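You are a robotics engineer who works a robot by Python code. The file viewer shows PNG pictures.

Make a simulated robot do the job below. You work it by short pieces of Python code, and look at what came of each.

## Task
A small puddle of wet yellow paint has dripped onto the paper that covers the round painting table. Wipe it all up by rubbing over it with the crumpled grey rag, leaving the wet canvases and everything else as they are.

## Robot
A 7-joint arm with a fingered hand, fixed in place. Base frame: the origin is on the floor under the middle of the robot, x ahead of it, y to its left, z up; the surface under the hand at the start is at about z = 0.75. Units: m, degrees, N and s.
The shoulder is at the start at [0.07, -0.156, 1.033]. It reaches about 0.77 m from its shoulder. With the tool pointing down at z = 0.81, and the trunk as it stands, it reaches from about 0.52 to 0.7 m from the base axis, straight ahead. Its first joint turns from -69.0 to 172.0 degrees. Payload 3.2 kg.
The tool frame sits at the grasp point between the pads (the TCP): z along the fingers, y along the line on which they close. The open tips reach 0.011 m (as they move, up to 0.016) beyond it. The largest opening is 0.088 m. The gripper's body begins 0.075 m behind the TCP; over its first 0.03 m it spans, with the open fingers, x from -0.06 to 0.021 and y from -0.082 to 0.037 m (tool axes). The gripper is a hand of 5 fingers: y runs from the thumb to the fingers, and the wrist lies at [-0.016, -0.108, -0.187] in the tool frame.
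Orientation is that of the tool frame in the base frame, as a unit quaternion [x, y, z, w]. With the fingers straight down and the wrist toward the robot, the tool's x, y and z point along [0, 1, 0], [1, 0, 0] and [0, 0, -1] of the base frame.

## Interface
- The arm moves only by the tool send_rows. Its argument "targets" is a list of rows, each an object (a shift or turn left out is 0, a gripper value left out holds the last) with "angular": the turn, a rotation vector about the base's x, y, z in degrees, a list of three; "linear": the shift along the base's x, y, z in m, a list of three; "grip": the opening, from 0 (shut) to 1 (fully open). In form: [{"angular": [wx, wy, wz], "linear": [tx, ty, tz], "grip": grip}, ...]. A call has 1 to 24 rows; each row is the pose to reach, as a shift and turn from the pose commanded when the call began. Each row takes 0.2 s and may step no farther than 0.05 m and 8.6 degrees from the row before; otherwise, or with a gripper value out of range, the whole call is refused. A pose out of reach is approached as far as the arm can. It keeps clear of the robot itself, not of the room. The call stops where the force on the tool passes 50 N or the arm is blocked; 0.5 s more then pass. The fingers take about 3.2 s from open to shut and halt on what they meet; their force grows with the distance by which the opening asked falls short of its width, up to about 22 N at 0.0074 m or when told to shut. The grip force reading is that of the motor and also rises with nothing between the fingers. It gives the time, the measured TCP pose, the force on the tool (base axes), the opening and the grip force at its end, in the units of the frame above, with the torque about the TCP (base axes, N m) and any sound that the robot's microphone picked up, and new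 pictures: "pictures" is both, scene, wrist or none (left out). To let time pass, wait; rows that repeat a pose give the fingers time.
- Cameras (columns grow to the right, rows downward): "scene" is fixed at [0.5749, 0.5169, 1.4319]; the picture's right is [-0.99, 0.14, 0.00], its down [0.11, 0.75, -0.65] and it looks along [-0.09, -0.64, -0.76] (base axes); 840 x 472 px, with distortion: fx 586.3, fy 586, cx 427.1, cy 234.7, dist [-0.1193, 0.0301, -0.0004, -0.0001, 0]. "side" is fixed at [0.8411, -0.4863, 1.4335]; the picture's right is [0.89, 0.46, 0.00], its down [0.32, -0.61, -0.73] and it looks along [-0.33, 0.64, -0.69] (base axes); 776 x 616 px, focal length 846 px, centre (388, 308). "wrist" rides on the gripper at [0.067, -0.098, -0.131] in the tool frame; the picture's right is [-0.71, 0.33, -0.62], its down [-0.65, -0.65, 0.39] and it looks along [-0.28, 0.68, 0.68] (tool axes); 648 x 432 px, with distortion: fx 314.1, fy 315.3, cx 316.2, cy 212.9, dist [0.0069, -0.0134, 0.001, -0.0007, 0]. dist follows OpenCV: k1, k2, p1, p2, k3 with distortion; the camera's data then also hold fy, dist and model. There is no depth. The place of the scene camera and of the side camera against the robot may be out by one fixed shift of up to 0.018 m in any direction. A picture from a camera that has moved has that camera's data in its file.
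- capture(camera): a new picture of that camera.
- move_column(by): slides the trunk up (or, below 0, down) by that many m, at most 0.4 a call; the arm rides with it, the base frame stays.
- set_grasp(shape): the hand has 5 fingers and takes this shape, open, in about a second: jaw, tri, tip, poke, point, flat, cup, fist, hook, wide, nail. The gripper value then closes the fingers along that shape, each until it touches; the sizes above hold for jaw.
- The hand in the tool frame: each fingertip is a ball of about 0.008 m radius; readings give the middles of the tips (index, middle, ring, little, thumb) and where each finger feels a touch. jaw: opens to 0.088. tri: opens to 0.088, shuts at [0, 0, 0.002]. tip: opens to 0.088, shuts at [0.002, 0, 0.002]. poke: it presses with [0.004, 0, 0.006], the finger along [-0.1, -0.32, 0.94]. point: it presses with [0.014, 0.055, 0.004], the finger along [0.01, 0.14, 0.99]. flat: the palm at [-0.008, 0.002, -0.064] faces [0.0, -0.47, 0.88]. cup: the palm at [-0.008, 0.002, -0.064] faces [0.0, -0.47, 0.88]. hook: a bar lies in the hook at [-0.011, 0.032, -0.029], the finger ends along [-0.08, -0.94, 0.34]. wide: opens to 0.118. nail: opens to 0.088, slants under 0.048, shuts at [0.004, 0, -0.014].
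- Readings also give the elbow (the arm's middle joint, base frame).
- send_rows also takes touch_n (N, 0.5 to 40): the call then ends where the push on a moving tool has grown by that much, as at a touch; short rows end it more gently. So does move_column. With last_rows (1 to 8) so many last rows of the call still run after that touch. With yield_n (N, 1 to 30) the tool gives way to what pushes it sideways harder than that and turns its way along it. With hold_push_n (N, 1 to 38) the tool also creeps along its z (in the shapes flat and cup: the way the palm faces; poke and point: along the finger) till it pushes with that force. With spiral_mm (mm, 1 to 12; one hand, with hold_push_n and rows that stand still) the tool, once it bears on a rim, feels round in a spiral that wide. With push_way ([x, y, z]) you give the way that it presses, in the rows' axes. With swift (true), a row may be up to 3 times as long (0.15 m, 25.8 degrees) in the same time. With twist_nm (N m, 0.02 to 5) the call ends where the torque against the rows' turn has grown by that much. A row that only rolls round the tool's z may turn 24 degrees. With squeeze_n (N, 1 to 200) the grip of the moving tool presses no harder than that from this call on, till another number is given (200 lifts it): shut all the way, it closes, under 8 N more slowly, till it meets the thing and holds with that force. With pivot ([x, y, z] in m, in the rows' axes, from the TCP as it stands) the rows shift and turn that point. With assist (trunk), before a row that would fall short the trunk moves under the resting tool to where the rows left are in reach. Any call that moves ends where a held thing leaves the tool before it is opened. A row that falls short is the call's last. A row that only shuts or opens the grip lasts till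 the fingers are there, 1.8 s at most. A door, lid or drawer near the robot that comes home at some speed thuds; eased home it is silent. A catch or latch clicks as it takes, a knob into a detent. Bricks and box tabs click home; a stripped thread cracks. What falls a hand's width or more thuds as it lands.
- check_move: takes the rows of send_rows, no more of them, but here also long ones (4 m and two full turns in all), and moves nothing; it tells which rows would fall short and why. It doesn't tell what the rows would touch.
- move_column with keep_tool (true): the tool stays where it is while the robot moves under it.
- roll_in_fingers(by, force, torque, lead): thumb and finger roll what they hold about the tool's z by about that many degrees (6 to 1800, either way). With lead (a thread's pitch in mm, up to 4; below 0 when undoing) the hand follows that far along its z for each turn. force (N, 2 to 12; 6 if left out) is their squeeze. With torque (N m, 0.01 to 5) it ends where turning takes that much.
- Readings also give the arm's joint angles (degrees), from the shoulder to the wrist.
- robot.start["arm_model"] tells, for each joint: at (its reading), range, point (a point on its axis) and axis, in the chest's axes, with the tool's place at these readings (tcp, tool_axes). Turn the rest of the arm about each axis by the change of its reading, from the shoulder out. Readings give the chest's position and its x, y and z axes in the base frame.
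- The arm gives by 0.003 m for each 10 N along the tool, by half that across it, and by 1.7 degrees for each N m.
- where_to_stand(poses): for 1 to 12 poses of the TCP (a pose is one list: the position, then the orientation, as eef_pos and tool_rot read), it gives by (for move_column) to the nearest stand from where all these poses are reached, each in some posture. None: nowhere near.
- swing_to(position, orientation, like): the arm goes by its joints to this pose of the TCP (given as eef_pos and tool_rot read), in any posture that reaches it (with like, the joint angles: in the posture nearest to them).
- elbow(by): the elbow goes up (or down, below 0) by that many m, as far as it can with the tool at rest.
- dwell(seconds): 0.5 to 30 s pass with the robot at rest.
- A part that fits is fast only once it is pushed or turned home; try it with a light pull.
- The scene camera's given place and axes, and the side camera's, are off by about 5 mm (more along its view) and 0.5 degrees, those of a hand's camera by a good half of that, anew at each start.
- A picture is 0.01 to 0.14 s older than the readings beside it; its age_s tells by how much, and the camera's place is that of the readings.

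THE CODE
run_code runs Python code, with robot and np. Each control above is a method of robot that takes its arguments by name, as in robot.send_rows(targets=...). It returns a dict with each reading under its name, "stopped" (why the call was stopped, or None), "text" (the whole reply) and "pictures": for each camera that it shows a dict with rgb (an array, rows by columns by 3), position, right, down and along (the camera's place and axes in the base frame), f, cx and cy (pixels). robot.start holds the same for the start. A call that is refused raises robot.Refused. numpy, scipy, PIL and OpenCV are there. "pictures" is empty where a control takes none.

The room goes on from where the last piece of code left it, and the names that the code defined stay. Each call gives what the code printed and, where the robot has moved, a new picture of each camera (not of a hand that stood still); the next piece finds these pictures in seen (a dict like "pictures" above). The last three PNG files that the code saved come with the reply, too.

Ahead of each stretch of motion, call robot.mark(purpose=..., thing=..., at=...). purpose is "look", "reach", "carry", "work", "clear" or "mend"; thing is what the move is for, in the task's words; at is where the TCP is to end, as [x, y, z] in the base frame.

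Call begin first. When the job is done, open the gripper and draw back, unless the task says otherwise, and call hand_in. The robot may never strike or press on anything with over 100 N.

Request:
begin()

```text
The code runs in /workdir/runs/start0.
t: 0.0
eef_pos: [0.5714, -0.2678, 0.8922]
tool_rot: [0.707, 0.707, 0.0, 0.0]
ft_force: [-0.4, 0.7, -0.3]
ft_torque: [-0.03, 0.02, 0.0]
grip_width: 0.0881
grasp_force: 0.1
shape: jaw
fingertips: [[0.0096, 0.0504, -0.0009], [-0.0098, 0.0524, 0.0031], [-0.0285, 0.0507, -0.001], [-0.0459, 0.0469, -0.0203], [-0.0003, -0.0533, 0.0011]]
joint angles: [152.8, 19.6, -8.0, 94.9, -3.3, -19.4, -18.0]
elbow: [0.2014, -0.241, 1.2275]
trunk travel left (down, up): [-0.658, 0.182]
chest position: [0.0007, -0.0021, 1.0343]
chest axes: [[1.0, 0.0, -0.0008], [0.0, 1.0, 0.0013], [0.0008, -0.0013, 1.0]]
at 0 s; pictures: scene, wrist, side
```

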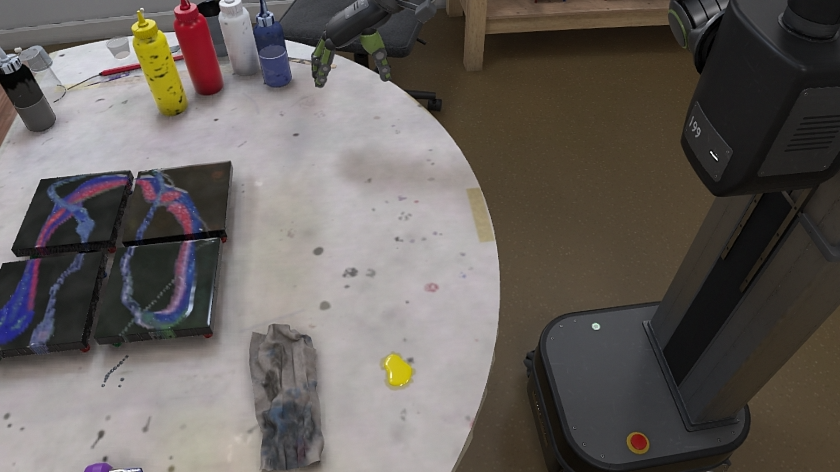

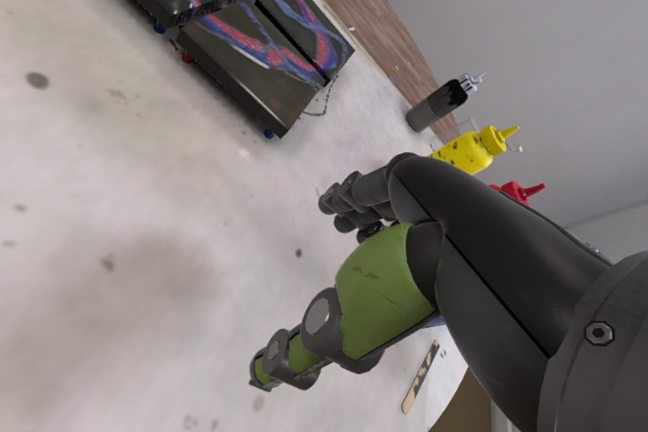

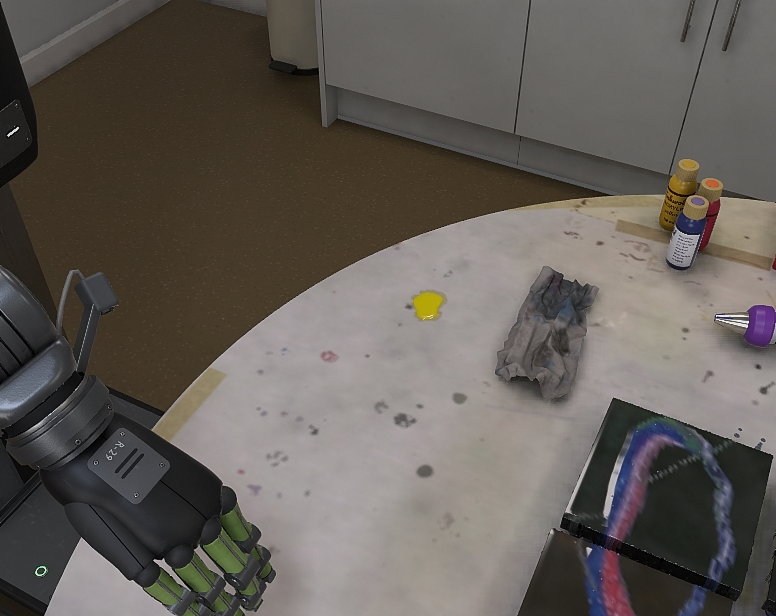

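```python
import cv2
from PIL import Image
S=robot.start
print(S.keys())
for k,p in S['pictures'].items():
    print(k,{a:(b if a!='rgb' else b.shape) for a,b in p.items()})
print(S['arm_model'])
def crop(p,box,s,name):
    im=Image.fromarray(p['rgb']).crop(box); im=im.resize((im.width*s,im.height*s),Image.BICUBIC); im.save(name)
crop(S['pictures']['scene'],(220,300,440,472),5,'a.png')
crop(S['pictures']['side'],(390,240,630,420),5,'b.png')
```

```text
dict_keys(['stopped', 'text', 't', 'eef_pos', 'tool_rot', 'ft_force', 'ft_torque', 'grip_width', 'grasp_force', 'shape', 'fingertips', 'joint angles', 'elbow', 'trunk travel left (down, up)', 'chest position', 'chest axes', 'pictures', 'arm_model'])
scene {'position': array([0.5749, 0.5169, 1.4319]), 'right': array([-0.9902,  0.1398,  0.    ]), 'down': array([ 0.1064,  0.7535, -0.6488]), 'along': array([-0.0907, -0.6424, -0.761 ]), 'f': 586.3, 'cx': 427.1, 'cy': 234.7, 'fy': 586.0, 'dist': array([-1.193e-01,  3.010e-02, -4.000e-04, -1.000e-04,  0.000e+00]), 'model': 'radial', 'age_s': 0.078, 'rgb': (472, 840, 3)}
wrist {'position': array([ 0.4726, -0.2017,  1.0226]), 'right': array([ 0.3333, -0.7092,  0.6213]), 'down': array([-0.6539, -0.6486, -0.3896]), 'along': array([ 0.6793, -0.2765, -0.6798]), 'f': 314.1, 'cx': 316.2, 'cy': 212.9, 'fy': 315.3, 'dist': array([ 0.0069, -0.0134,  0.001 , -0.0007,  0.    ]), 'model': 'radial', 'age_s': 0.035, 'rgb': (432, 648, 3)}
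side {'position': array([ 0.8411, -0.4863,  1.4335]), 'right': array([0.8886, 0.4588, 0.    ]), 'down': array([ 0.3156, -0.6113, -0.7257]), 'along': array([-0.3329,  0.6448, -0.688 ]), 'f': 846.2, 'cx': 388.0, 'cy': 308.0, 'age_s': 0.115, 'rgb': (616, 776, 3)}
{'at': [152.82, 19.56, -8.05, 94.89, -3.29, -19.36, -17.96], 'range': [[-66.0, 170.0], [-23.0, 147.0], [-147.0, 147.0], [2.0, 144.0], [-164.0, 164.0], [-115.0, 115.0], [-172.0, 172.0]], 'point': [[0.0692, -0.0887, 0.0004], [0.0692, -0.1543, 0.0005], [0.1012, -0.1792, 0.0631], [0.2002, -0.241, 0.1952], [0.2937, -0.2607, 0.163], [0.4623, -0.282, 0.0472], [0.4955, -0.2821, 0.0033]], 'axis': [[0.0, -1.0, 0.0013], [0.8899, -0.0006, -0.4561], [0.4298, -0.3336, 0.8391], [0.2757, 0.9333, 0.2299], [0.82, -0.1037, -0.5628], [-0.2465, -0.9515, -0.1839], [0.6024, -0.0018, -0.7982]], 'slides': [False, False, False, False, False, False, False], 'tcp': [0.5702, -0.2662, -0.1395], 'tool_axes': [[0.0004, 1.0, -0.0019], [1.0, -0.0004, 0.0007], [0.0007, -0.0019, -1.0]]}
at 0 s; pictures: a.png, b.png
```

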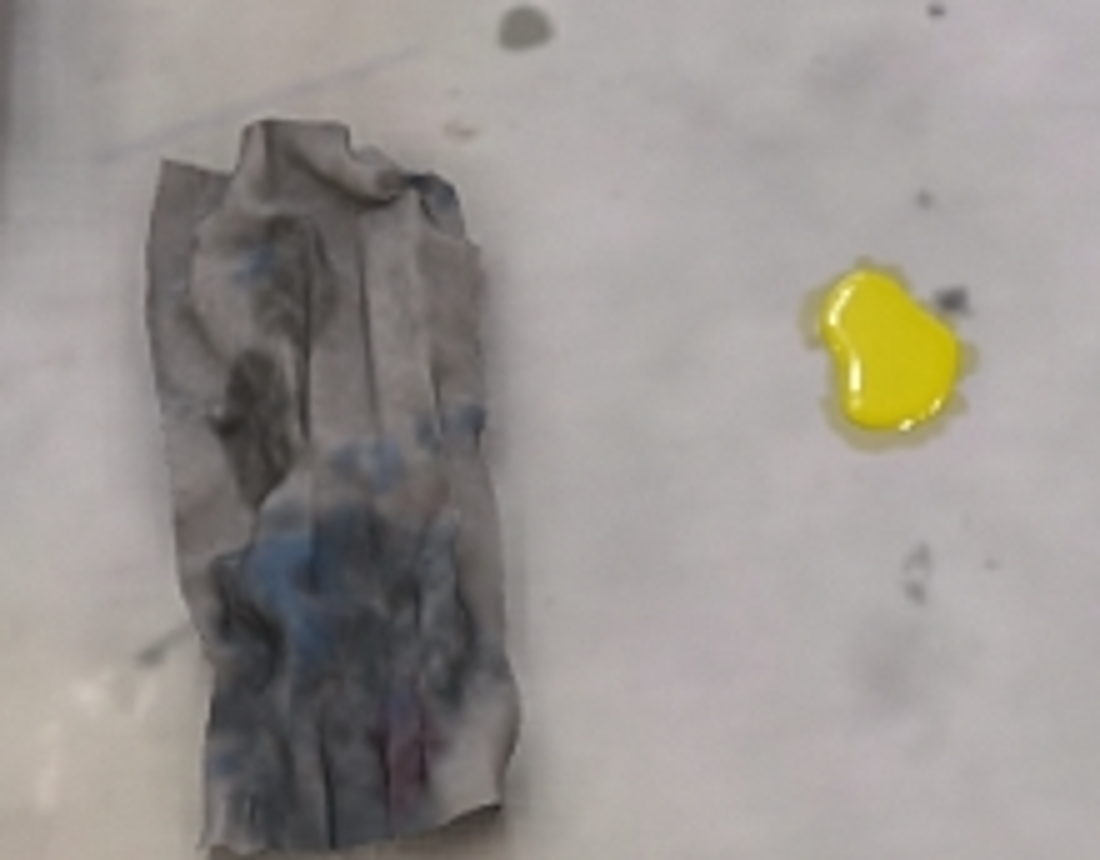

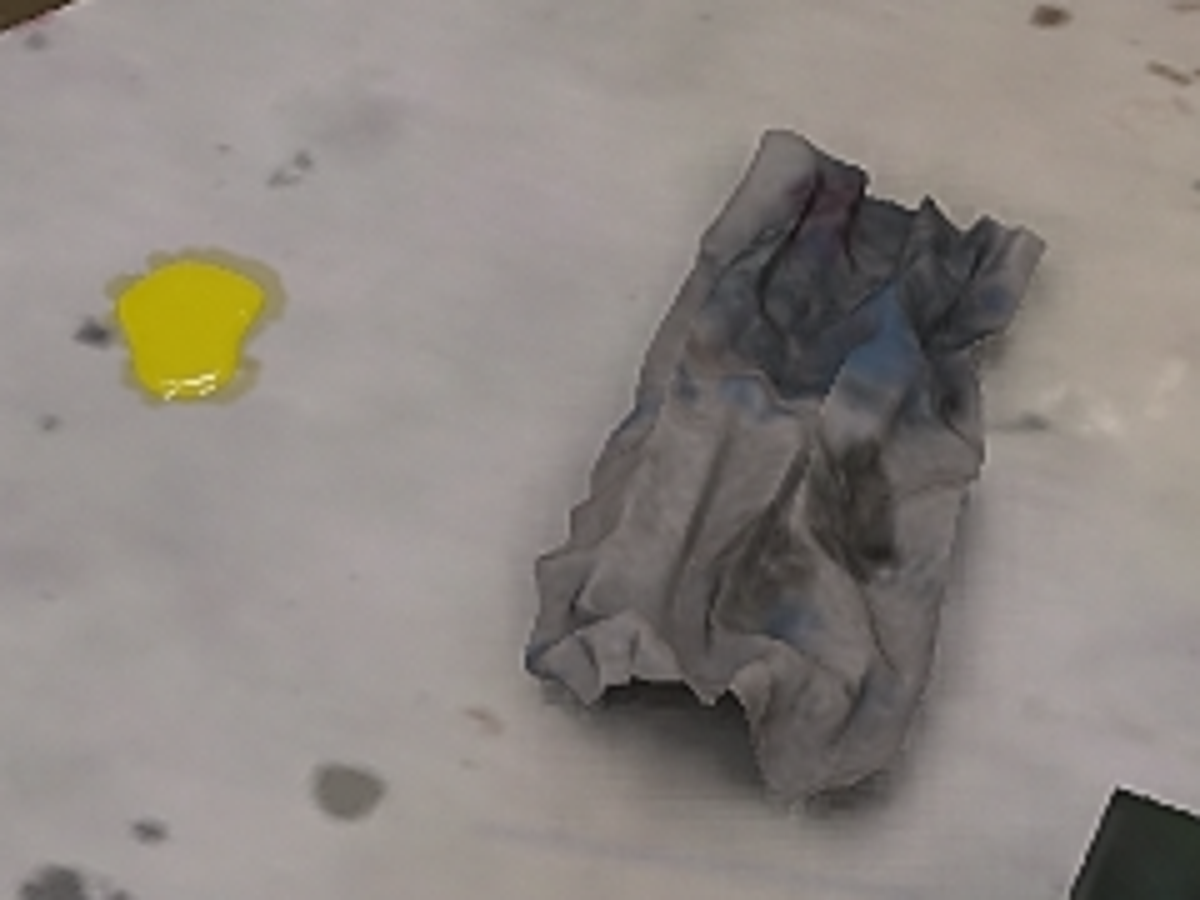

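```python
P0=S['pictures']
def K(p): return np.array([[p['f'],0,p['cx']],[0,p.get('fy',p['f']),p['cy']],[0,0,1.]])
def Rm(p): return np.array([p['right'],p['down'],p['along']])
def ray(p,uv):
    d=np.array(p.get('dist',np.zeros(5)),float)
    n=cv2.undistortPoints(np.array([[uv]],float),K(p),d)[0,0]
    v=Rm(p).T@np.array([n[0],n[1],1]); return np.array(p['position']),v/np.linalg.norm(v)
def onz(p,uv,z):
    o,v=ray(p,uv); return o+v*(z-o[2])/v[2]
def proj(p,X):
    X=np.atleast_2d(X).astype(float); c=(X-p['position'])@Rm(p).T
    return cv2.projectPoints(c,np.zeros(3),np.zeros(3),K(p),np.array(p.get('dist',np.zeros(5)),float))[0][:,0]
def tri(*a):
    A=np.zeros((3,3));b=np.zeros(3);rs=[]
    for p,uv in a:
        o,v=ray(p,uv);M=np.eye(3)-np.outer(v,v);A+=M;b+=M@o;rs.append((o,M))
    X=np.linalg.solve(A,b); return X.round(4),[(M@(X-o)).round(4) for o,M in rs]
sc,sd,wr=P0['scene'],P0['side'],P0['wrist']
A=lambda x,y:(220+x/5-.4,300+y/5-.4); B=lambda x,y:(390+x/5-.4,240+y/5-.4)
for n,a,b in [('spot',A(525,28),B(347,790)),('dot',A(952,299),B(93,333)),('dot2',A(924,199),B(49,423)),('dot3',A(936,11),B(149,830)),('pink',(431.5,287),(329,356)),('spot2',(318,251),(424.5,471)),
  ('ragblue',A(258,262),B(790,622)),('ragblue2',A(280,570),B(880,345)),('ragpurple',A(408,760),B(830,200)),('ragc1',A(500,803),B(770,131)),('ragc2',A(200,848),B(1045,243)),('ragc3',A(163,160),B(805,805)),('ragc4',A(430,180),B(530,660)),('bl3',A(378,462),B(745,392)),('bl4',A(222,765),B(995,298))]:
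    print(n,tri((sc,a),(sd,b)),onz(sc,a,.75).round(4),onz(sd,b,.75).round(4))
def top(p,z=.75,x0=.4,x1=.95,y0=-.15,y1=.4,s=1800):
    xs=np.arange(x1,x0,-1/s);ys=np.arange(y1,y0,-1/s)
    X,Y=np.meshgrid(xs,ys,indexing='ij')
    uv=proj(p,np.c_[X.ravel(),Y.ravel(),np.full(X.size,z)]).reshape(*X.shape,2).astype(np.float32)
    im=cv2.remap(p['rgb'],uv[...,0],uv[...,1],cv2.INTER_CUBIC)
    for x in np.arange(np.ceil(x0*20)/20,x1,.05):
        r=int((x1-x)*s);cv2.line(im,(0,r),(12,r),(255,0,0),1);cv2.putText(im,'%.2f'%x,(14,r+4),0,.4,(255,0,0))
        for y in np.arange(np.ceil(y0*20)/20,y1,.05):
            cv2.circle(im,(int((y1-y)*s),r),1,(255,0,0),-1)
    for y in np.arange(np.ceil(y0*20)/20,y1,.05):
        c=int((y1-y)*s);cv2.putText(im,'%.2f'%y,(c-15,12),0,.4,(255,0,0))
    return im
Image.fromarray(top(sc)).save('a.png');Image.fromarray(top(sd)).save('b.png')
from scipy.spatial.transform import Rotation as Rot
def tips(r): return np.array(r['eef_pos'])+Rot.from_quat(r['tool_rot']).apply(r['fingertips'])
im=cv2.resize(sc['rgb'][0:110,280:450],None,fx=6,fy=6,interpolation=cv2.INTER_CUBIC)
for u in proj(sc,tips(S)): cv2.circle(im,(int((u[0]-280+.5)*6),int((u[1]+.5)*6)),4,(255,0,0),-1)
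Image.fromarray(im).save('c.png')
```

```text
spot (array([0.6478, 0.0568, 0.7629]), [array([-0.0038, -0.001 ,  0.0003]), array([ 0.0038,  0.001 , -0.0003])]) [0.6531 0.0492 0.75  ] [0.6401 0.0665 0.75  ]
dot (array([0.5414, 0.155 , 0.764 ]), [array([-0.0046, -0.0013,  0.0009]), array([ 0.0046,  0.0013, -0.0009])]) [0.5454 0.1492 0.75  ] [0.5301 0.1679 0.75  ]
dot2 (array([0.5452, 0.1245, 0.7633]), [array([-0.0044, -0.0012,  0.0009]), array([ 0.0044,  0.0012, -0.0009])]) [0.5492 0.1185 0.75  ] [0.5345 0.1362 0.75  ]
dot3 (array([0.5679, 0.0534, 0.7269]), [array([ 0.03  ,  0.006 , -0.0056]), array([-0.03  , -0.006 ,  0.0056])]) [0.5389 0.0592 0.75  ] [0.6077 0.0374 0.75  ]
pink (array([0.4986, 0.0459, 0.7625]), [array([-0.0038, -0.001 ,  0.0011]), array([ 0.0038,  0.001 , -0.0011])]) [0.5011 0.0389 0.75  ] [0.4878 0.0556 0.75  ]
spot2 (array([ 0.655 , -0.0416,  0.7614]), [array([-0.0036, -0.001 ,  0.0004]), array([ 0.0036,  0.001 , -0.0004])]) [ 0.6601 -0.0498  0.75  ] [ 0.6481 -0.0348  0.75  ]
ragblue (array([0.7161, 0.13  , 0.7782]), [array([-0.0036, -0.001 , -0.0002]), array([0.0036, 0.001 , 0.0002])]) [0.7259 0.1142 0.75  ] [0.707  0.1553 0.75  ]
ragblue2 (array([0.7074, 0.2159, 0.7823]), [array([-0.0046, -0.0013, -0.0004]), array([0.0046, 0.0013, 0.0004])]) [0.7188 0.2021 0.75  ] [0.696 0.249 0.75 ]
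ragpurple (array([0.6794, 0.2634, 0.7768]), [array([-0.0041, -0.0011, -0.0002]), array([0.0041, 0.0011, 0.0002])]) [0.688  0.2542 0.75  ] [0.6686 0.2925 0.75  ]
ragc1 (array([0.6589, 0.2771, 0.7795]), [array([-0.0037, -0.001 , -0.0001]), array([0.0037, 0.001 , 0.0001])]) [0.6667 0.2672 0.75  ] [0.6469 0.3103 0.75  ]
ragc2 (array([0.7276, 0.277 , 0.7726]), [array([-0.0039, -0.0011, -0.0005]), array([0.0039, 0.0011, 0.0005])]) [0.737  0.2696 0.75  ] [0.7198 0.3014 0.75  ]
ragc3 (array([0.7389, 0.0911, 0.7714]), [array([-0.008 , -0.0023, -0.0006]), array([0.008 , 0.0023, 0.0006])]) [0.7526 0.0792 0.75  ] [0.7274 0.1069 0.75  ]
ragc4 (array([0.6713, 0.1043, 0.768 ]), [array([-0.006 , -0.0017,  0.0001]), array([ 0.006 ,  0.0017, -0.0001])]) [0.6801 0.0949 0.75  ] [0.6605 0.1186 0.75  ]
bl3 (array([0.6849, 0.1898, 0.78  ]), [array([-0.0043, -0.0012, -0.0002]), array([0.0043, 0.0012, 0.0002])]) [0.6944 0.1759 0.75  ] [0.6733 0.2194 0.75  ]
bl4 (array([0.723 , 0.2568, 0.7697]), [array([-0.0045, -0.0012, -0.0006]), array([0.0045, 0.0012, 0.0006])]) [0.7322 0.2501 0.75  ] [0.715 0.277 0.75 ]
at 0 s; pictures: a.png, b.png, c.png
```

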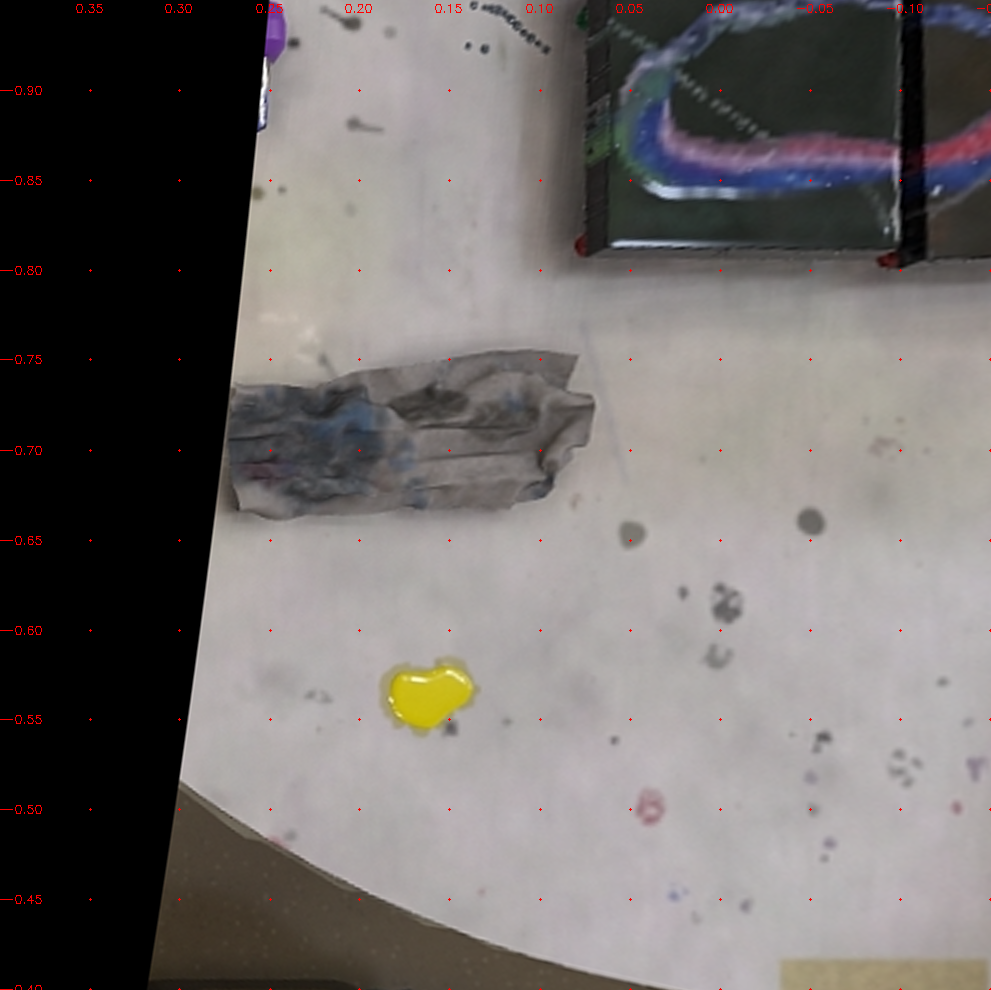

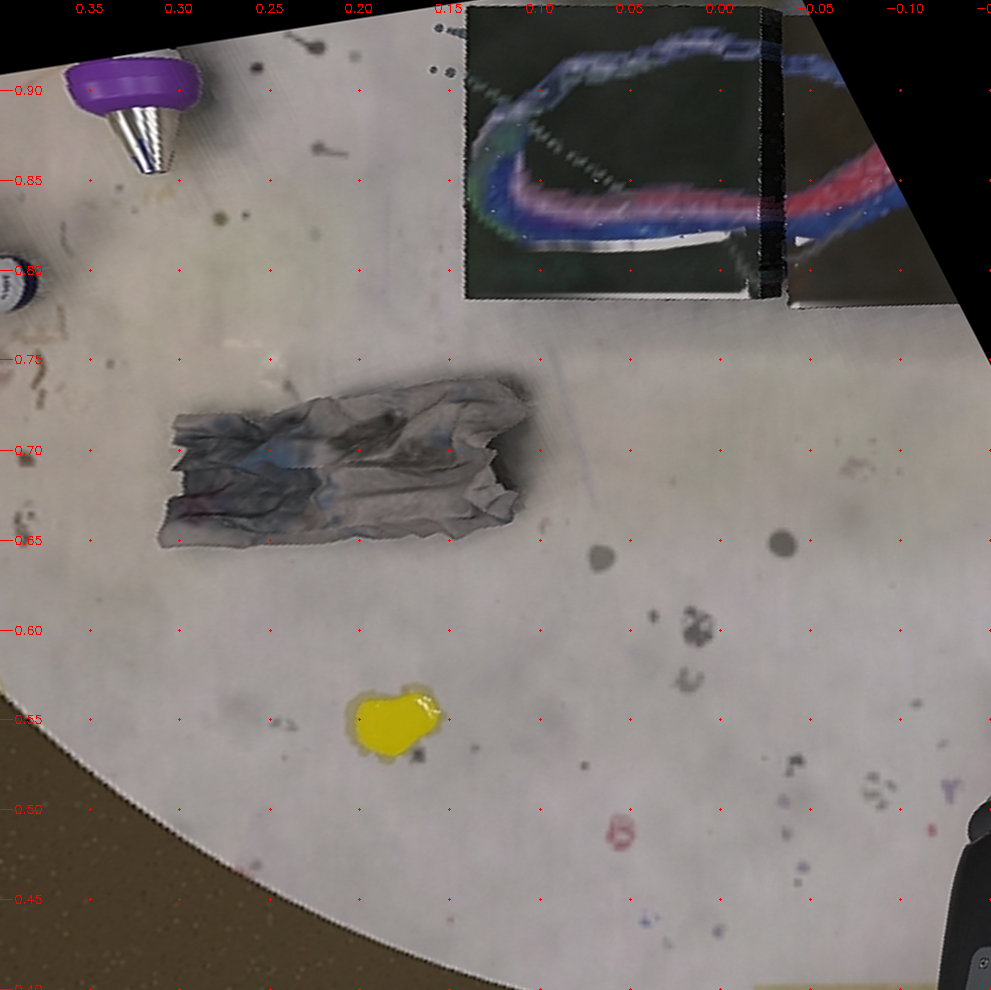

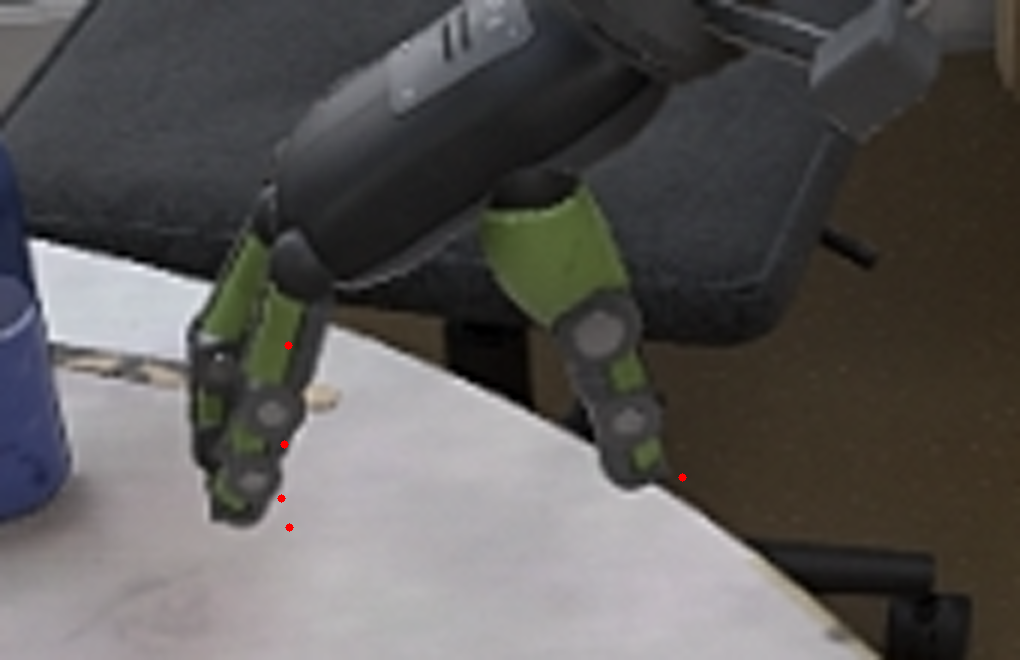

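```python
for z in (.745,.75,.755,.76):
    print(z,onz(wr,(37.5,80),z).round(4),onz(sc,(318,251),z).round(4),onz(sd,(424.5,471),z).round(4),'|',onz(wr,(298.5,253),z).round(4),onz(sc,(296,134),z).round(4))
im=cv2.resize(sd['rgb'][470:616,120:300],None,fx=6,fy=6,interpolation=cv2.INTER_CUBIC)
im=np.vstack([im,np.zeros((200,im.shape[1],3),np.uint8)])
for u in proj(sd,tips(S)): cv2.circle(im,(int((u[0]-120+.5)*6),int((u[1]-470+.5)*6)),4,(255,0,0),-1)
Image.fromarray(im).save('a.png')
im=cv2.resize(wr['rgb'],None,fx=2,fy=2,interpolation=cv2.INTER_CUBIC)
for u in proj(wr,tips(S)): cv2.circle(im,(int((u[0]+.5)*2),int((u[1]+.5)*2)),4,(255,0,0),-1)
Image.fromarray(im).save('b.png')
R0=Rot.from_quat(S['tool_rot'])
for yaw in (0,5,10,20,30):
    q=(Rot.from_euler('z',yaw,degrees=True)*R0).as_quat().tolist()
    print(yaw,robot.where_to_stand(poses=[[.69,.19,.76]+q,[.69,.19,.84]+q,[.55,.17,.76]+q,[.51,.17,.76]+q])['text'])
    print(robot.check_move(targets=[{'linear':(np.array([.69,.19,.84])-S['eef_pos']).tolist(),'angular':[0,0,yaw]},{'linear':(np.array([.69,.19,.76])-S['eef_pos']).tolist(),'angular':[0,0,yaw]}])['text'])
```

```text
0.745 [ 0.6441 -0.0376  0.745 ] [ 0.6607 -0.0539  0.745 ] [ 0.6467 -0.0315  0.745 ] | [ 0.6823 -0.3176  0.745 ] [ 0.696  -0.3354  0.745 ]
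0.75 [ 0.641  -0.0406  0.75  ] [ 0.6601 -0.0498  0.75  ] [ 0.6481 -0.0348  0.75  ] | [ 0.6785 -0.3155  0.75  ] [ 0.6951 -0.3292  0.75  ]
0.755 [ 0.6379 -0.0435  0.755 ] [ 0.6594 -0.0456  0.755 ] [ 0.6495 -0.0381  0.755 ] | [ 0.6748 -0.3134  0.755 ] [ 0.6942 -0.323   0.755 ]
0.76 [ 0.6348 -0.0465  0.76  ] [ 0.6588 -0.0415  0.76  ] [ 0.6509 -0.0414  0.76  ] | [ 0.671  -0.3113  0.76  ] [ 0.6934 -0.3168  0.76  ]
0 by: None
would fall short: row 1, 2 (row 1: joint 2 at its end (1 is at the shoulder); short by 0.077 m and 0.0 degrees; no clear posture reaches the last pose from here; with assist the robot looks for a place from which the rows are in reach)
fingertips at the last pose, as now bent (base frame): [[0.74, 0.199, 0.761], [0.742, 0.18, 0.757], [0.741, 0.162, 0.761], [0.737, 0.144, 0.78], [0.637, 0.19, 0.758]]
5 by: None
would fall short: row 1, 2 (row 1: joint 2 at its end (1 is at the shoulder); short by 0.072 m and 0.0 degrees; no clear posture reaches the last pose from here; with assist the robot looks for a place from which the rows are in reach)
fingertips at the last pose, as now bent (base frame): [[0.739, 0.203, 0.761], [0.742, 0.185, 0.757], [0.743, 0.167, 0.761], [0.74, 0.148, 0.78], [0.637, 0.186, 0.758]]
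10 by: None
would fall short: row 1, 2 (row 1: joint 2 at its end (1 is at the shoulder); short by 0.07 m and 2.0 degrees; no clear posture reaches the last pose from here; with assist the robot looks for a place from which the rows are in reach)
fingertips at the last pose, as now bent (base frame): [[0.737, 0.208, 0.761], [0.742, 0.189, 0.757], [0.745, 0.171, 0.761], [0.744, 0.153, 0.78], [0.637, 0.181, 0.758]]
20 by: None
would fall short: row 1, 2 (row 1: joint 2 at its end (1 is at the shoulder); short by 0.069 m and 3.0 degrees; no clear posture reaches the last pose from here; with assist the robot looks for a place from which the rows are in reach)
fingertips at the last pose, as now bent (base frame): [[0.733, 0.216, 0.761], [0.742, 0.198, 0.757], [0.747, 0.181, 0.761], [0.749, 0.163, 0.78], [0.64, 0.172, 0.758]]
30 by: None
would fall short: row 1, 2 (row 1: joint 2 at its end (1 is at the shoulder); short by 0.071 m and 5.0 degrees; no clear posture reaches the last pose from here; with assist the robot looks for a place from which the rows are in reach)
fingertips at the last pose, as now bent (base frame): [[0.728, 0.223, 0.761], [0.74, 0.207, 0.757], [0.748, 0.191, 0.761], [0.753, 0.174, 0.78], [0.644, 0.164, 0.758]]
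at 0 s; pictures: scene, wrist, side, a.png, b.png
```

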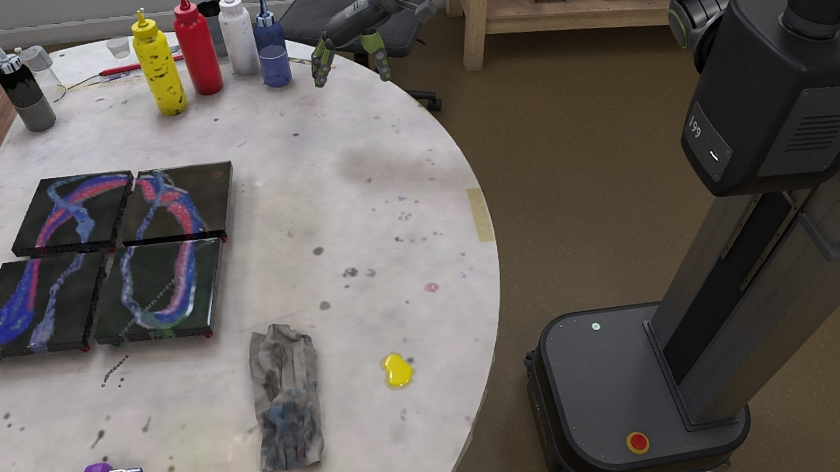

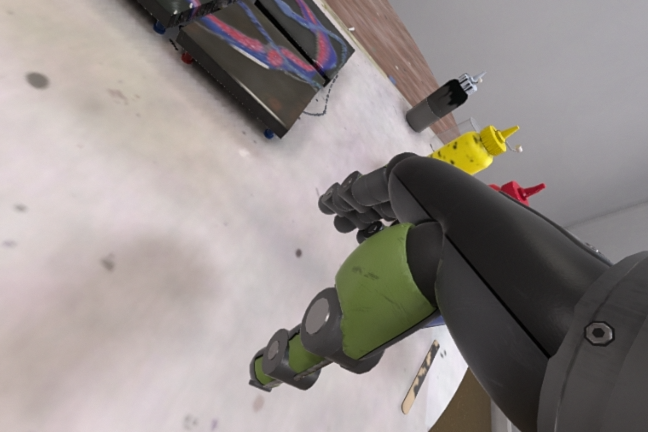

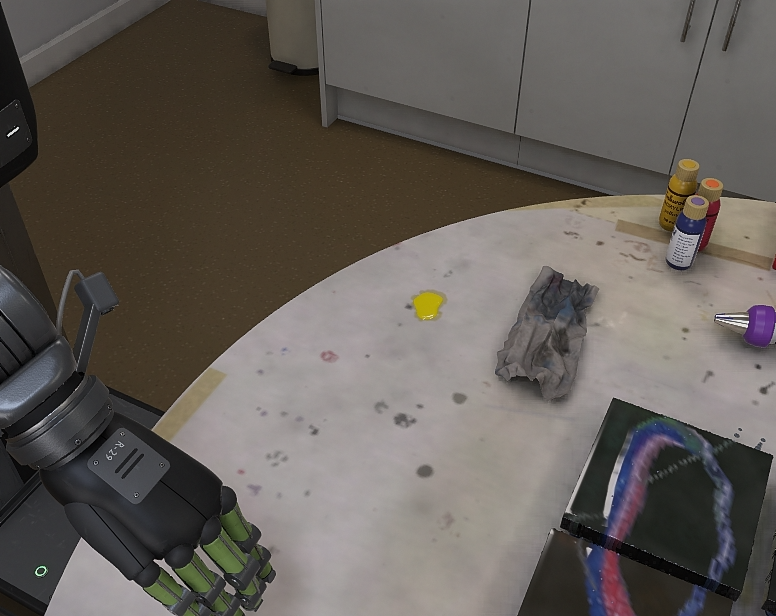

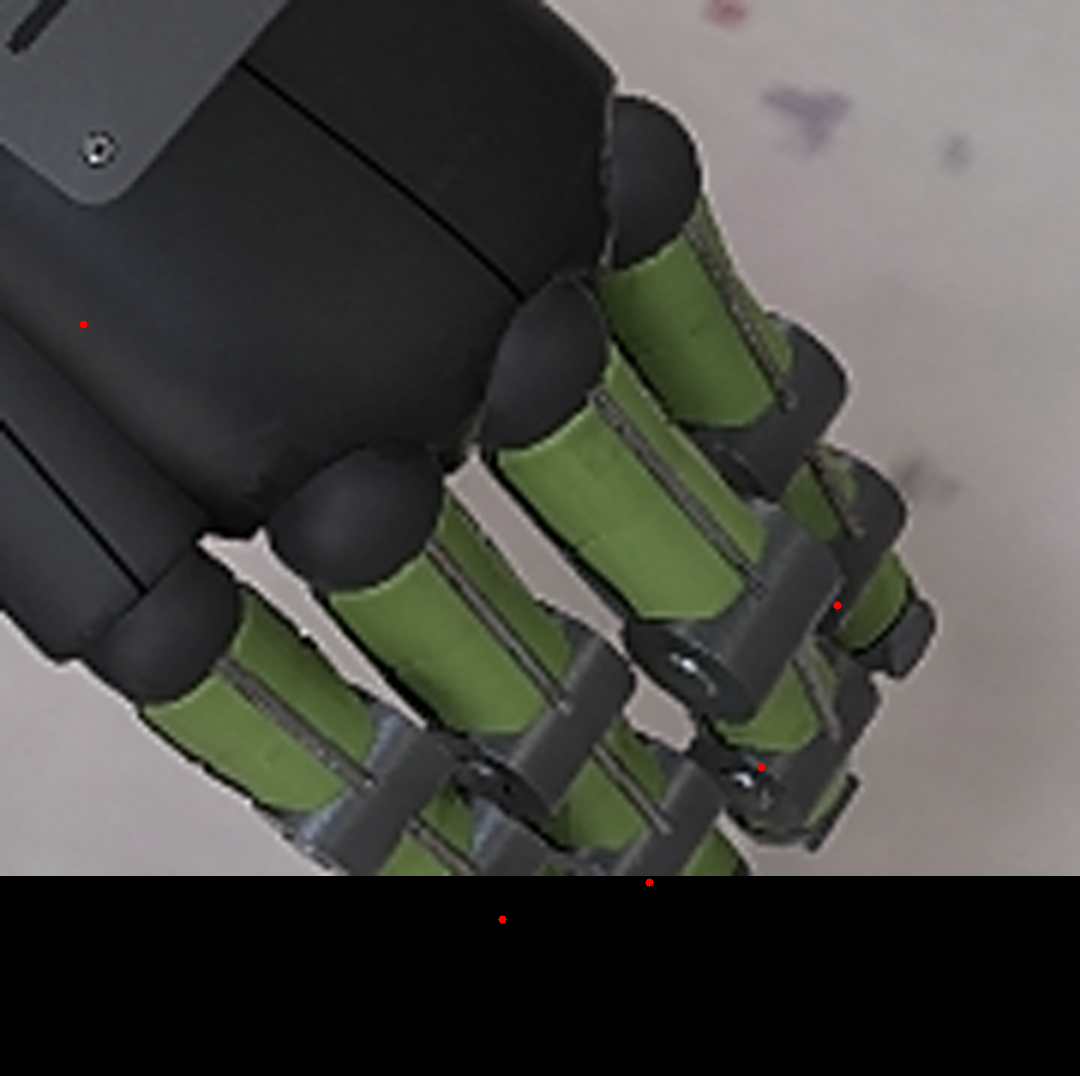

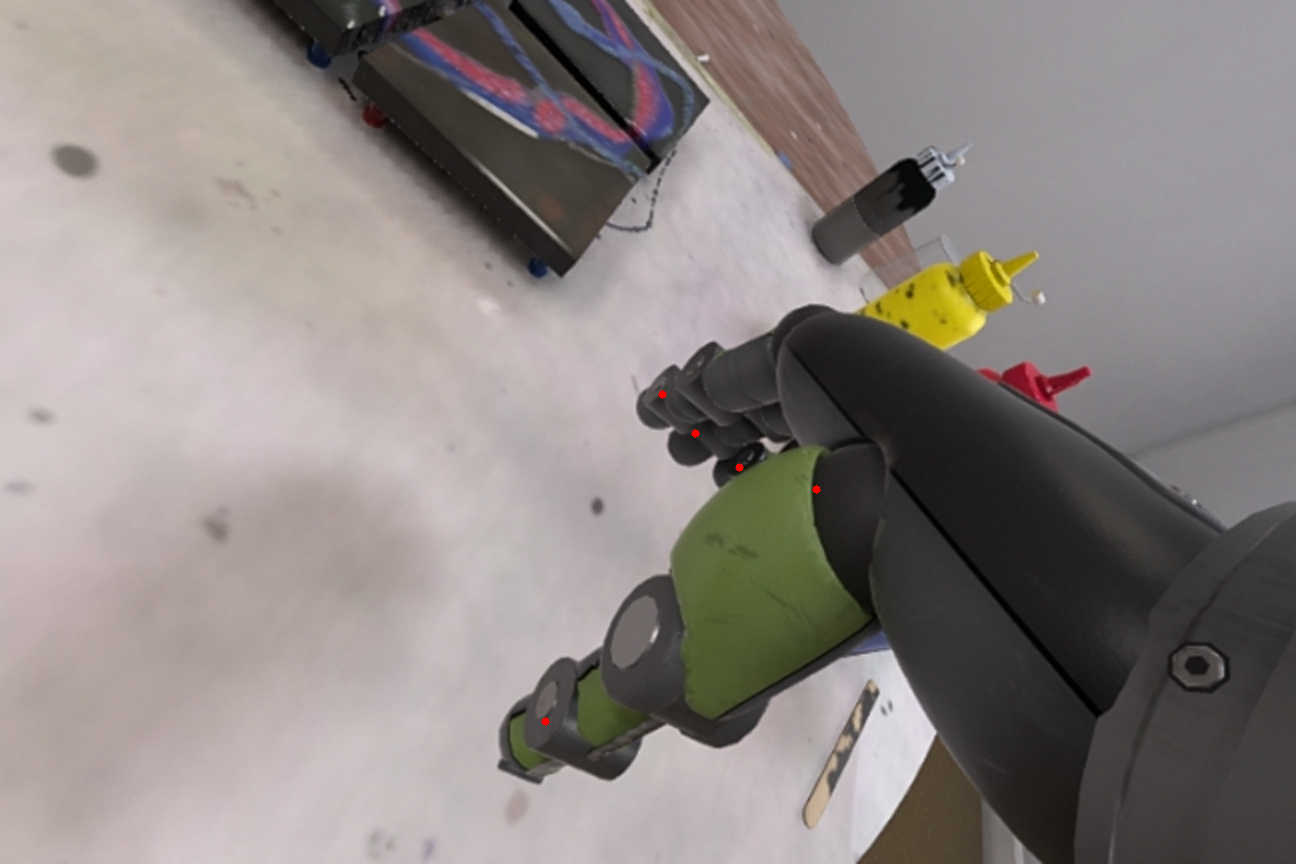

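```python
def ori(yaw,lean,pitch):
    return Rot.from_euler('z',yaw,degrees=True)*Rot.from_euler('y',-pitch,degrees=True)*Rot.from_euler('x',lean,degrees=True)*R0
am=S['arm_model']; pts=np.array(am['point']);axs=np.array(am['axis']);q0=np.array(am['at'])
def fk(q,chest=np.array(S['chest position'])):
    R=Rot.identity();t=np.zeros(3);out=[]
    for i in range(7):
        out.append(R.apply(pts[i])+t+chest)
        r=Rot.from_rotvec(axs[i]/np.linalg.norm(axs[i])*np.radians(q[i]-q0[i]))
        t=t+R.apply(pts[i]-r.apply(pts[i]));R=R*r
    return R.apply(am['tcp'])+t+chest,R*Rot.from_matrix(np.array(am['tool_axes']).T),np.array(out)
for e in (2,5,10,15,20,25,30,40):
    q=q0.copy();q[3]=e;o=fk(q)[2];print(e,np.linalg.norm(o[5]-o[1]).round(4))
for y in (.14,.16,.18):
  for yaw,lean,pitch in [(5,15,5),(5,20,6),(5,25,6),(5,30,7),(5,35,8),(5,20,12),(5,25,12),(5,30,12)]:
    R=ori(yaw,lean,pitch);p=np.array([.69,y,.768])
    w=p+R.apply([-.016,-.108,-.187])-[.07,-.156,1.033]
    t=robot.check_move(targets=[{'linear':(p+[0,0,.06]-S['eef_pos']).tolist(),'angular':(R*R0.inv()).as_rotvec(degrees=True).tolist()},{'linear':(p-S['eef_pos']).tolist(),'angular':(R*R0.inv()).as_rotvec(degrees=True).tolist()}])['text']
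    print(y,yaw,lean,pitch,np.linalg.norm(w[:2]).round(3),np.linalg.norm(w).round(3),R.apply(S['fingertips'])[:,2].round(3),t.split('\n')[0][:200],robot.where_to_stand(poses=[p.tolist()+R.as_quat().tolist()])['text'])
```

```text
2 0.552
5 0.553
10 0.5539
15 0.5537
20 0.5525
25 0.5503
30 0.547
40 0.5374
0.14 5 15 5 0.55 0.559 [ 0.008 -0.001 -0.002  0.012 -0.006] would fall short: row 2 (row 2: joint 2 at its end (1 is at the shoulder); short by 0.011 m and 0.0 degrees; the last pose is in reach with the trunk moved by -0.05 m; with assist the robot looks for  by: None
0.14 5 20 6 0.543 0.553 [ 0.009 -0.001 -0.003  0.008 -0.007] every row is in reach by: None
0.14 5 25 6 0.54 0.552 [ 0.01  -0.001 -0.006  0.004 -0.007] every row is in reach by: None
0.14 5 30 7 0.534 0.549 [ 0.012 -0.001 -0.007  0.    -0.008] every row is in reach by: None
0.14 5 35 8 0.53 0.548 [ 0.013 -0.001 -0.008 -0.003 -0.008] every row is in reach by: None
0.14 5 20 12 0.528 0.542 [ 0.015  0.005  0.002  0.013 -0.012] every row is in reach by: None
0.14 5 25 12 0.525 0.541 [ 0.015  0.004 -0.     0.009 -0.012] every row is in reach by: -0.1
0.14 5 30 12 0.523 0.541 [ 0.016  0.003 -0.003  0.004 -0.012] every row is in reach by: -0.1
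0.16 5 15 5 0.558 0.567 [ 0.008 -0.001 -0.002  0.012 -0.006] would fall short: row 1, 2 (row 1: joint 2 at its end (1 is at the shoulder); short by 0.007 m and 0.0 degrees; no clear posture reaches the last pose from here; with assist the robot looks for a plac by: None
0.16 5 20 6 0.551 0.561 [ 0.009 -0.001 -0.003  0.008 -0.007] would fall short: row 2 (row 2: joint 2 at its end (1 is at the shoulder); short by 0.03 m and 0.0 degrees; the last pose is in reach with the trunk moved by -0.05 m; with assist the robot looks for a by: None
0.16 5 25 6 0.547 0.559 [ 0.01  -0.001 -0.006  0.004 -0.007] would fall short: row 2 (row 2: joint 2 at its end (1 is at the shoulder); short by 0.011 m and 0.0 degrees; the last pose is in reach with the trunk moved by -0.05 m; with assist the robot looks for  by: None
0.16 5 30 7 0.541 0.556 [ 0.012 -0.001 -0.007  0.    -0.008] every row is in reach by: None
0.16 5 35 8 0.537 0.554 [ 0.013 -0.001 -0.008 -0.003 -0.008] every row is in reach by: None
0.16 5 20 12 0.536 0.549 [ 0.015  0.005  0.002  0.013 -0.012] every row is in reach by: None
0.16 5 25 12 0.533 0.548 [ 0.015  0.004 -0.     0.009 -0.012] every row is in reach by: None
0.16 5 30 12 0.53 0.548 [ 0.016  0.003 -0.003  0.004 -0.012] every row is in reach by: None
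0.18 5 15 5 0.567 0.576 [ 0.008 -0.001 -0.002  0.012 -0.006] would fall short: row 1, 2 (row 1: joint 2 at its end (1 is at the shoulder); short by 0.023 m and 1.0 degrees; no clear posture reaches the last pose from here; with assist the robot looks for a plac by: None
0.18 5 20 6 0.559 0.569 [ 0.009 -0.001 -0.003  0.008 -0.007] would fall short: row 1, 2 (row 1: the arm is stretched; short by 0.011 m and 0.0 degrees; no clear posture reaches the last pose from here; with assist the robot looks for a place from which the rows by: None
0.18 5 25 6 0.555 0.567 [ 0.01  -0.001 -0.006  0.004 -0.007] would fall short: row 1, 2 (row 1: joint 2 at its end (1 is at the shoulder); short by 0.005 m and 0.0 degrees; the last pose is in reach with the trunk moved by -0.1 m; with assist the robot looks fo by: None
0.18 5 30 7 0.549 0.563 [ 0.012 -0.001 -0.007  0.    -0.008] would fall short: row 2 (row 2: joint 2 at its end (1 is at the shoulder); short by 0.04 m and 0.0 degrees; the last pose is in reach with the trunk moved by -0.05 m; with assist the robot looks for a by: None
0.18 5 35 8 0.544 0.561 [ 0.013 -0.001 -0.008 -0.003 -0.008] would fall short: row 2 (row 2: the arm is stretched; short by 0.026 m and 0.0 degrees; the last pose is in reach with the trunk moved by -0.05 m; with assist the robot looks for a place from which th by: None
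0.18 5 20 12 0.545 0.558 [ 0.015  0.005  0.002  0.013 -0.012] would fall short: row 2 (row 2: joint 2 at its end (1 is at the shoulder); short by 0.014 m and 0.0 degrees; the last pose is in reach with the trunk moved by -0.05 m; with assist the robot looks for  by: None
0.18 5 25 12 0.541 0.556 [ 0.015  0.004 -0.     0.009 -0.012] every row is in reach by: None
0.18 5 30 12 0.538 0.555 [ 0.016  0.003 -0.003  0.004 -0.012] every row is in reach by: None
at 0 s; pictures: scene, wrist, side
```

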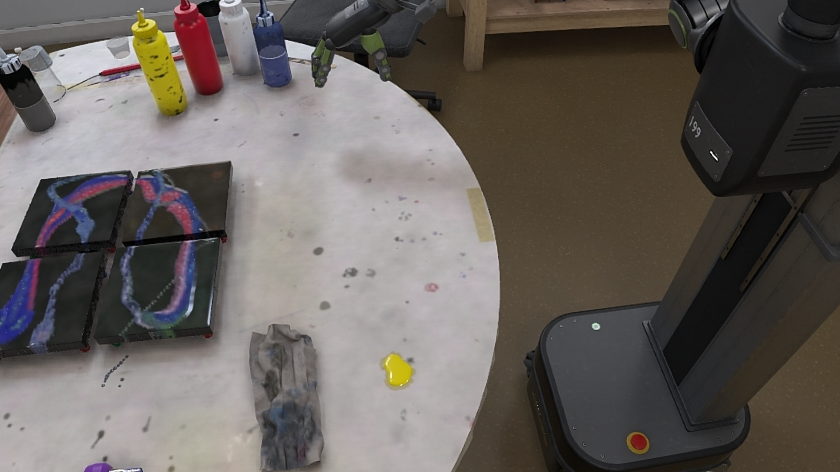

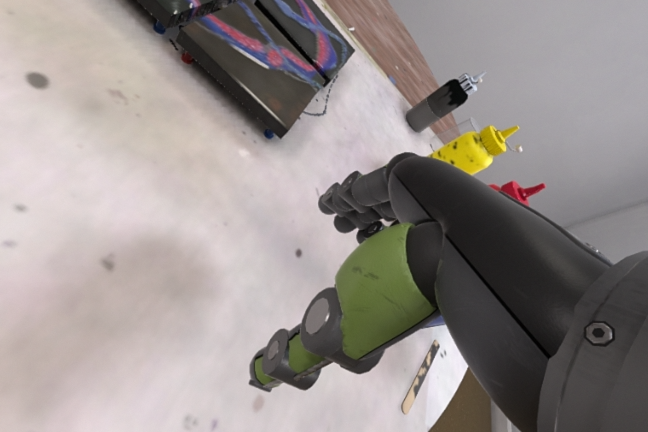

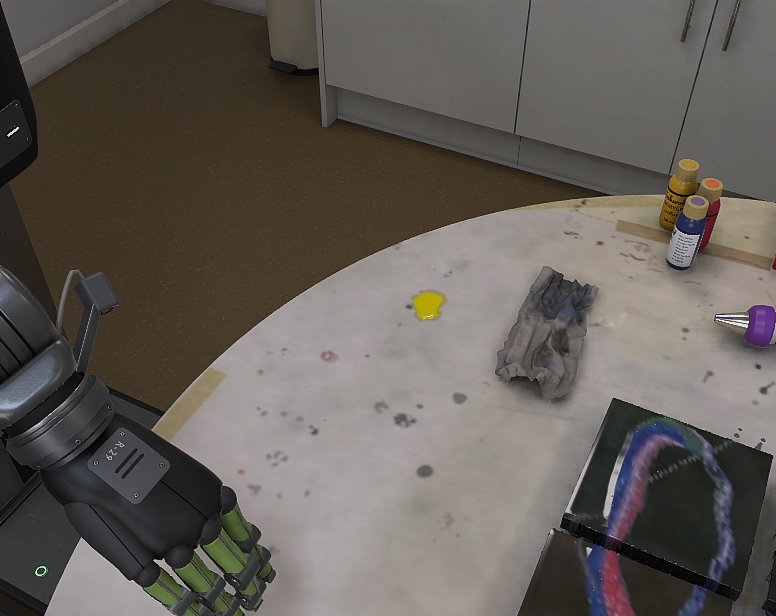

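```python
last=S
def show(r):
    global last
    last=r; print(r['text'])
def pose(): return np.array(last['eef_pos']),Rot.from_quat(last['tool_rot'])
def rows_to(p,R=None,n=10,grip=None,bump=(0,0,0)):
    p0,Rc=pose(); rv=np.zeros(3) if R is None else (R*Rc.inv()).as_rotvec(degrees=True)
    out=[]
    for i in range(1,n+1):
        u=i/n;s=u*u*(3-2*u)
        row={'linear':((np.array(p)-p0)*s+np.array(bump)*4*s*(1-s)).tolist(),'angular':(rv*s).tolist()}
        if grip is not None: row['grip']=grip
        out.append(row)
    return out
Rg=ori(8,25,6); pre=[.686,.148,.815]
robot.mark(purpose='reach',thing='crumpled grey rag',at=pre)
show(robot.set_grasp(shape='wide'))
show(robot.move_column(by=-.07))
rows=rows_to(pre,Rg,15,grip=1.0,bump=(-.015,0,.012))
chk=robot.check_move(targets=rows+rows_to([.689,.155,.765],Rg,1))['text'];print(chk)
if 'every row' in chk:
    show(robot.send_rows(targets=rows))
    print(tips(last).round(4))
```

```text
t: 0.9
eef_pos: [0.5713, -0.2675, 0.8923]
tool_rot: [0.707, 0.707, 0.0, -0.001]
ft_force: [-0.7, 0.4, -0.9]
ft_torque: [0.0, 0.02, 0.0]
grip_width: 0.1175
grasp_force: 0.1
shape: wide
fingertips: [[0.0096, 0.064, -0.0104], [-0.0098, 0.0656, -0.0062], [-0.0281, 0.0618, -0.0085], [-0.0479, 0.0567, -0.0272], [-0.0005, -0.0663, -0.0034]]
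joint angles: [152.8, 19.6, -8.0, 94.9, -3.3, -19.4, -17.9]
elbow: [0.2014, -0.241, 1.2275]
trunk travel left (down, up): [-0.658, 0.182]
chest position: [0.0007, -0.0021, 1.0343]
chest axes: [[1.0, 0.0, -0.0008], [0.0, 1.0, 0.0013], [0.0008, -0.0013, 1.0]]
t: 2.4
eef_pos: [0.5712, -0.2684, 0.8213]
tool_rot: [0.707, 0.707, 0.001, 0.0]
ft_force: [0.3, -0.2, -0.2]
ft_torque: [0.01, -0.02, 0.01]
grip_width: 0.1177
grasp_force: 0.2
shape: wide
fingertips: [[0.0091, 0.0641, -0.0112], [-0.0101, 0.0672, -0.0058], [-0.0281, 0.0656, -0.0108], [-0.0489, 0.0593, -0.0298], [0.0, -0.0675, -0.0037]]
joint angles: [152.8, 19.7, -8.0, 94.8, -3.3, -19.5, -18.0]
elbow: [0.2001, -0.24, 1.1577]
trunk travel left (down, up): [-0.588, 0.252]
chest position: [0.0001, -0.0012, 0.9616]
chest axes: [[1.0, 0.0, -0.0006], [0.0, 1.0, 0.0012], [0.0006, -0.0012, 1.0]]
every row is in reach
fingertips at the last pose, as now bent (base frame): [[0.75, 0.168, 0.786], [0.756, 0.154, 0.774], [0.758, 0.135, 0.771], [0.754, 0.107, 0.779], [0.622, 0.145, 0.763]]
t: 6.4
eef_pos: [0.6878, 0.1522, 0.8178]
tool_rot: [0.63, 0.745, 0.177, -0.131]
ft_force: [-0.5, -0.3, -0.1]
ft_torque: [0.04, 0.02, 0.0]
grip_width: 0.1177
grasp_force: 0.1
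shape: wide
fingertips: [[0.0091, 0.0641, -0.0112], [-0.0101, 0.0672, -0.0058], [-0.0281, 0.0656, -0.0108], [-0.0489, 0.0593, -0.0298], [0.0, -0.0675, -0.0037]]
joint angles: [109.1, -18.1, 13.3, 32.2, 11.0, -29.4, 10.1]
elbow: [0.2998, -0.0699, 1.0175]
joints allow a turn about the tool's z of: [10.0, -20.0]
trunk travel left (down, up): [-0.588, 0.252]
chest position: [0.0011, -0.0001, 0.9635]
chest axes: [[1.0, 0.0, -0.0013], [0.0, 1.0, 0.0002], [0.0013, -0.0002, 1.0]]
[[0.749  0.1647 0.838 ]
 [0.7555 0.1504 0.8254]
 [0.7569 0.1319 0.8223]
 [0.7538 0.1043 0.8301]
 [0.6212 0.1409 0.8145]]
at 6 s; pictures: scene, wrist, side
```

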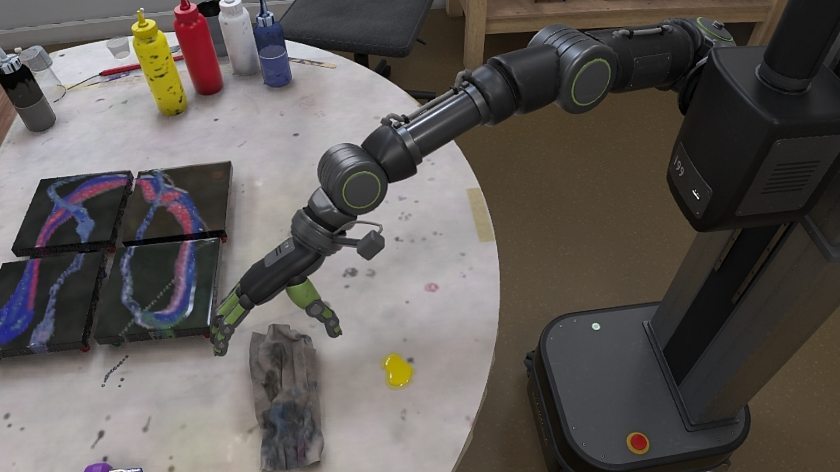

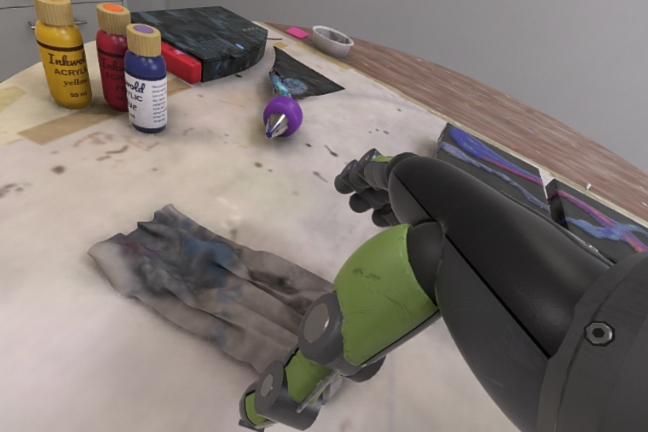

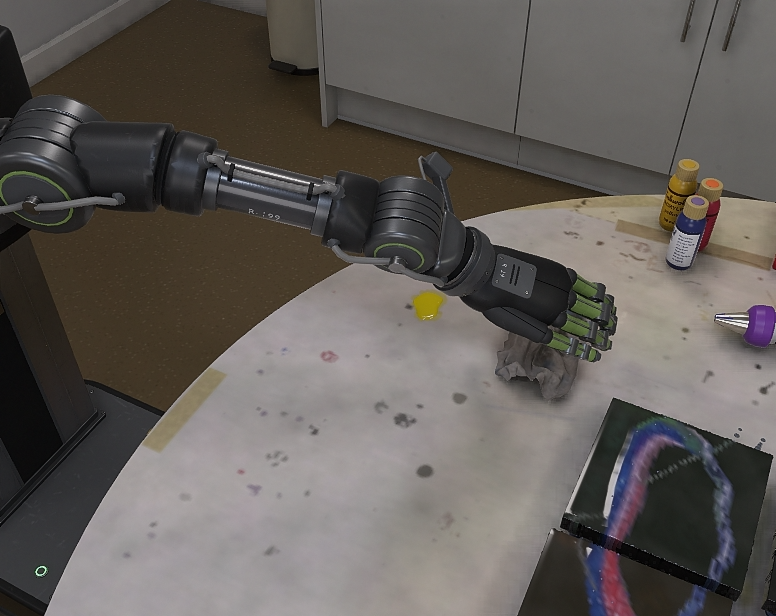

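```python
P1=dict(seen)
def ov(p,X,box,s,name):
    im=cv2.resize(p['rgb'][box[1]:box[3],box[0]:box[2]],None,fx=s,fy=s,interpolation=cv2.INTER_CUBIC)
    for u in proj(p,X): cv2.circle(im,(int((u[0]-box[0]+.5)*s),int((u[1]-box[1]+.5)*s)),3,(255,0,0),-1)
    Image.fromarray(im).save(name)
def fix(p,n):
    p=dict(p);p['position']=p['position']-{'scene':np.array([.015,0,.011]),'side':np.array([.007,-.002,.011])}[n];return p
ov(fix(P1['scene'],'scene'),tips(last),(190,250,430,472),5,'a.png')
crop(P1['wrist'],(60,140,420,432),3,'b.png')
Image.fromarray(np.hstack([top(P1['wrist'],.75,.5,.92,.05,.42,1500),top(fix(sd,'side'),.75,.5,.92,.05,.42,1500),top(fix(sc,'scene'),.75,.5,.92,.05,.3,1500)])).save('c.png')
```

```text
at 6 s; pictures: a.png, b.png, c.png
```

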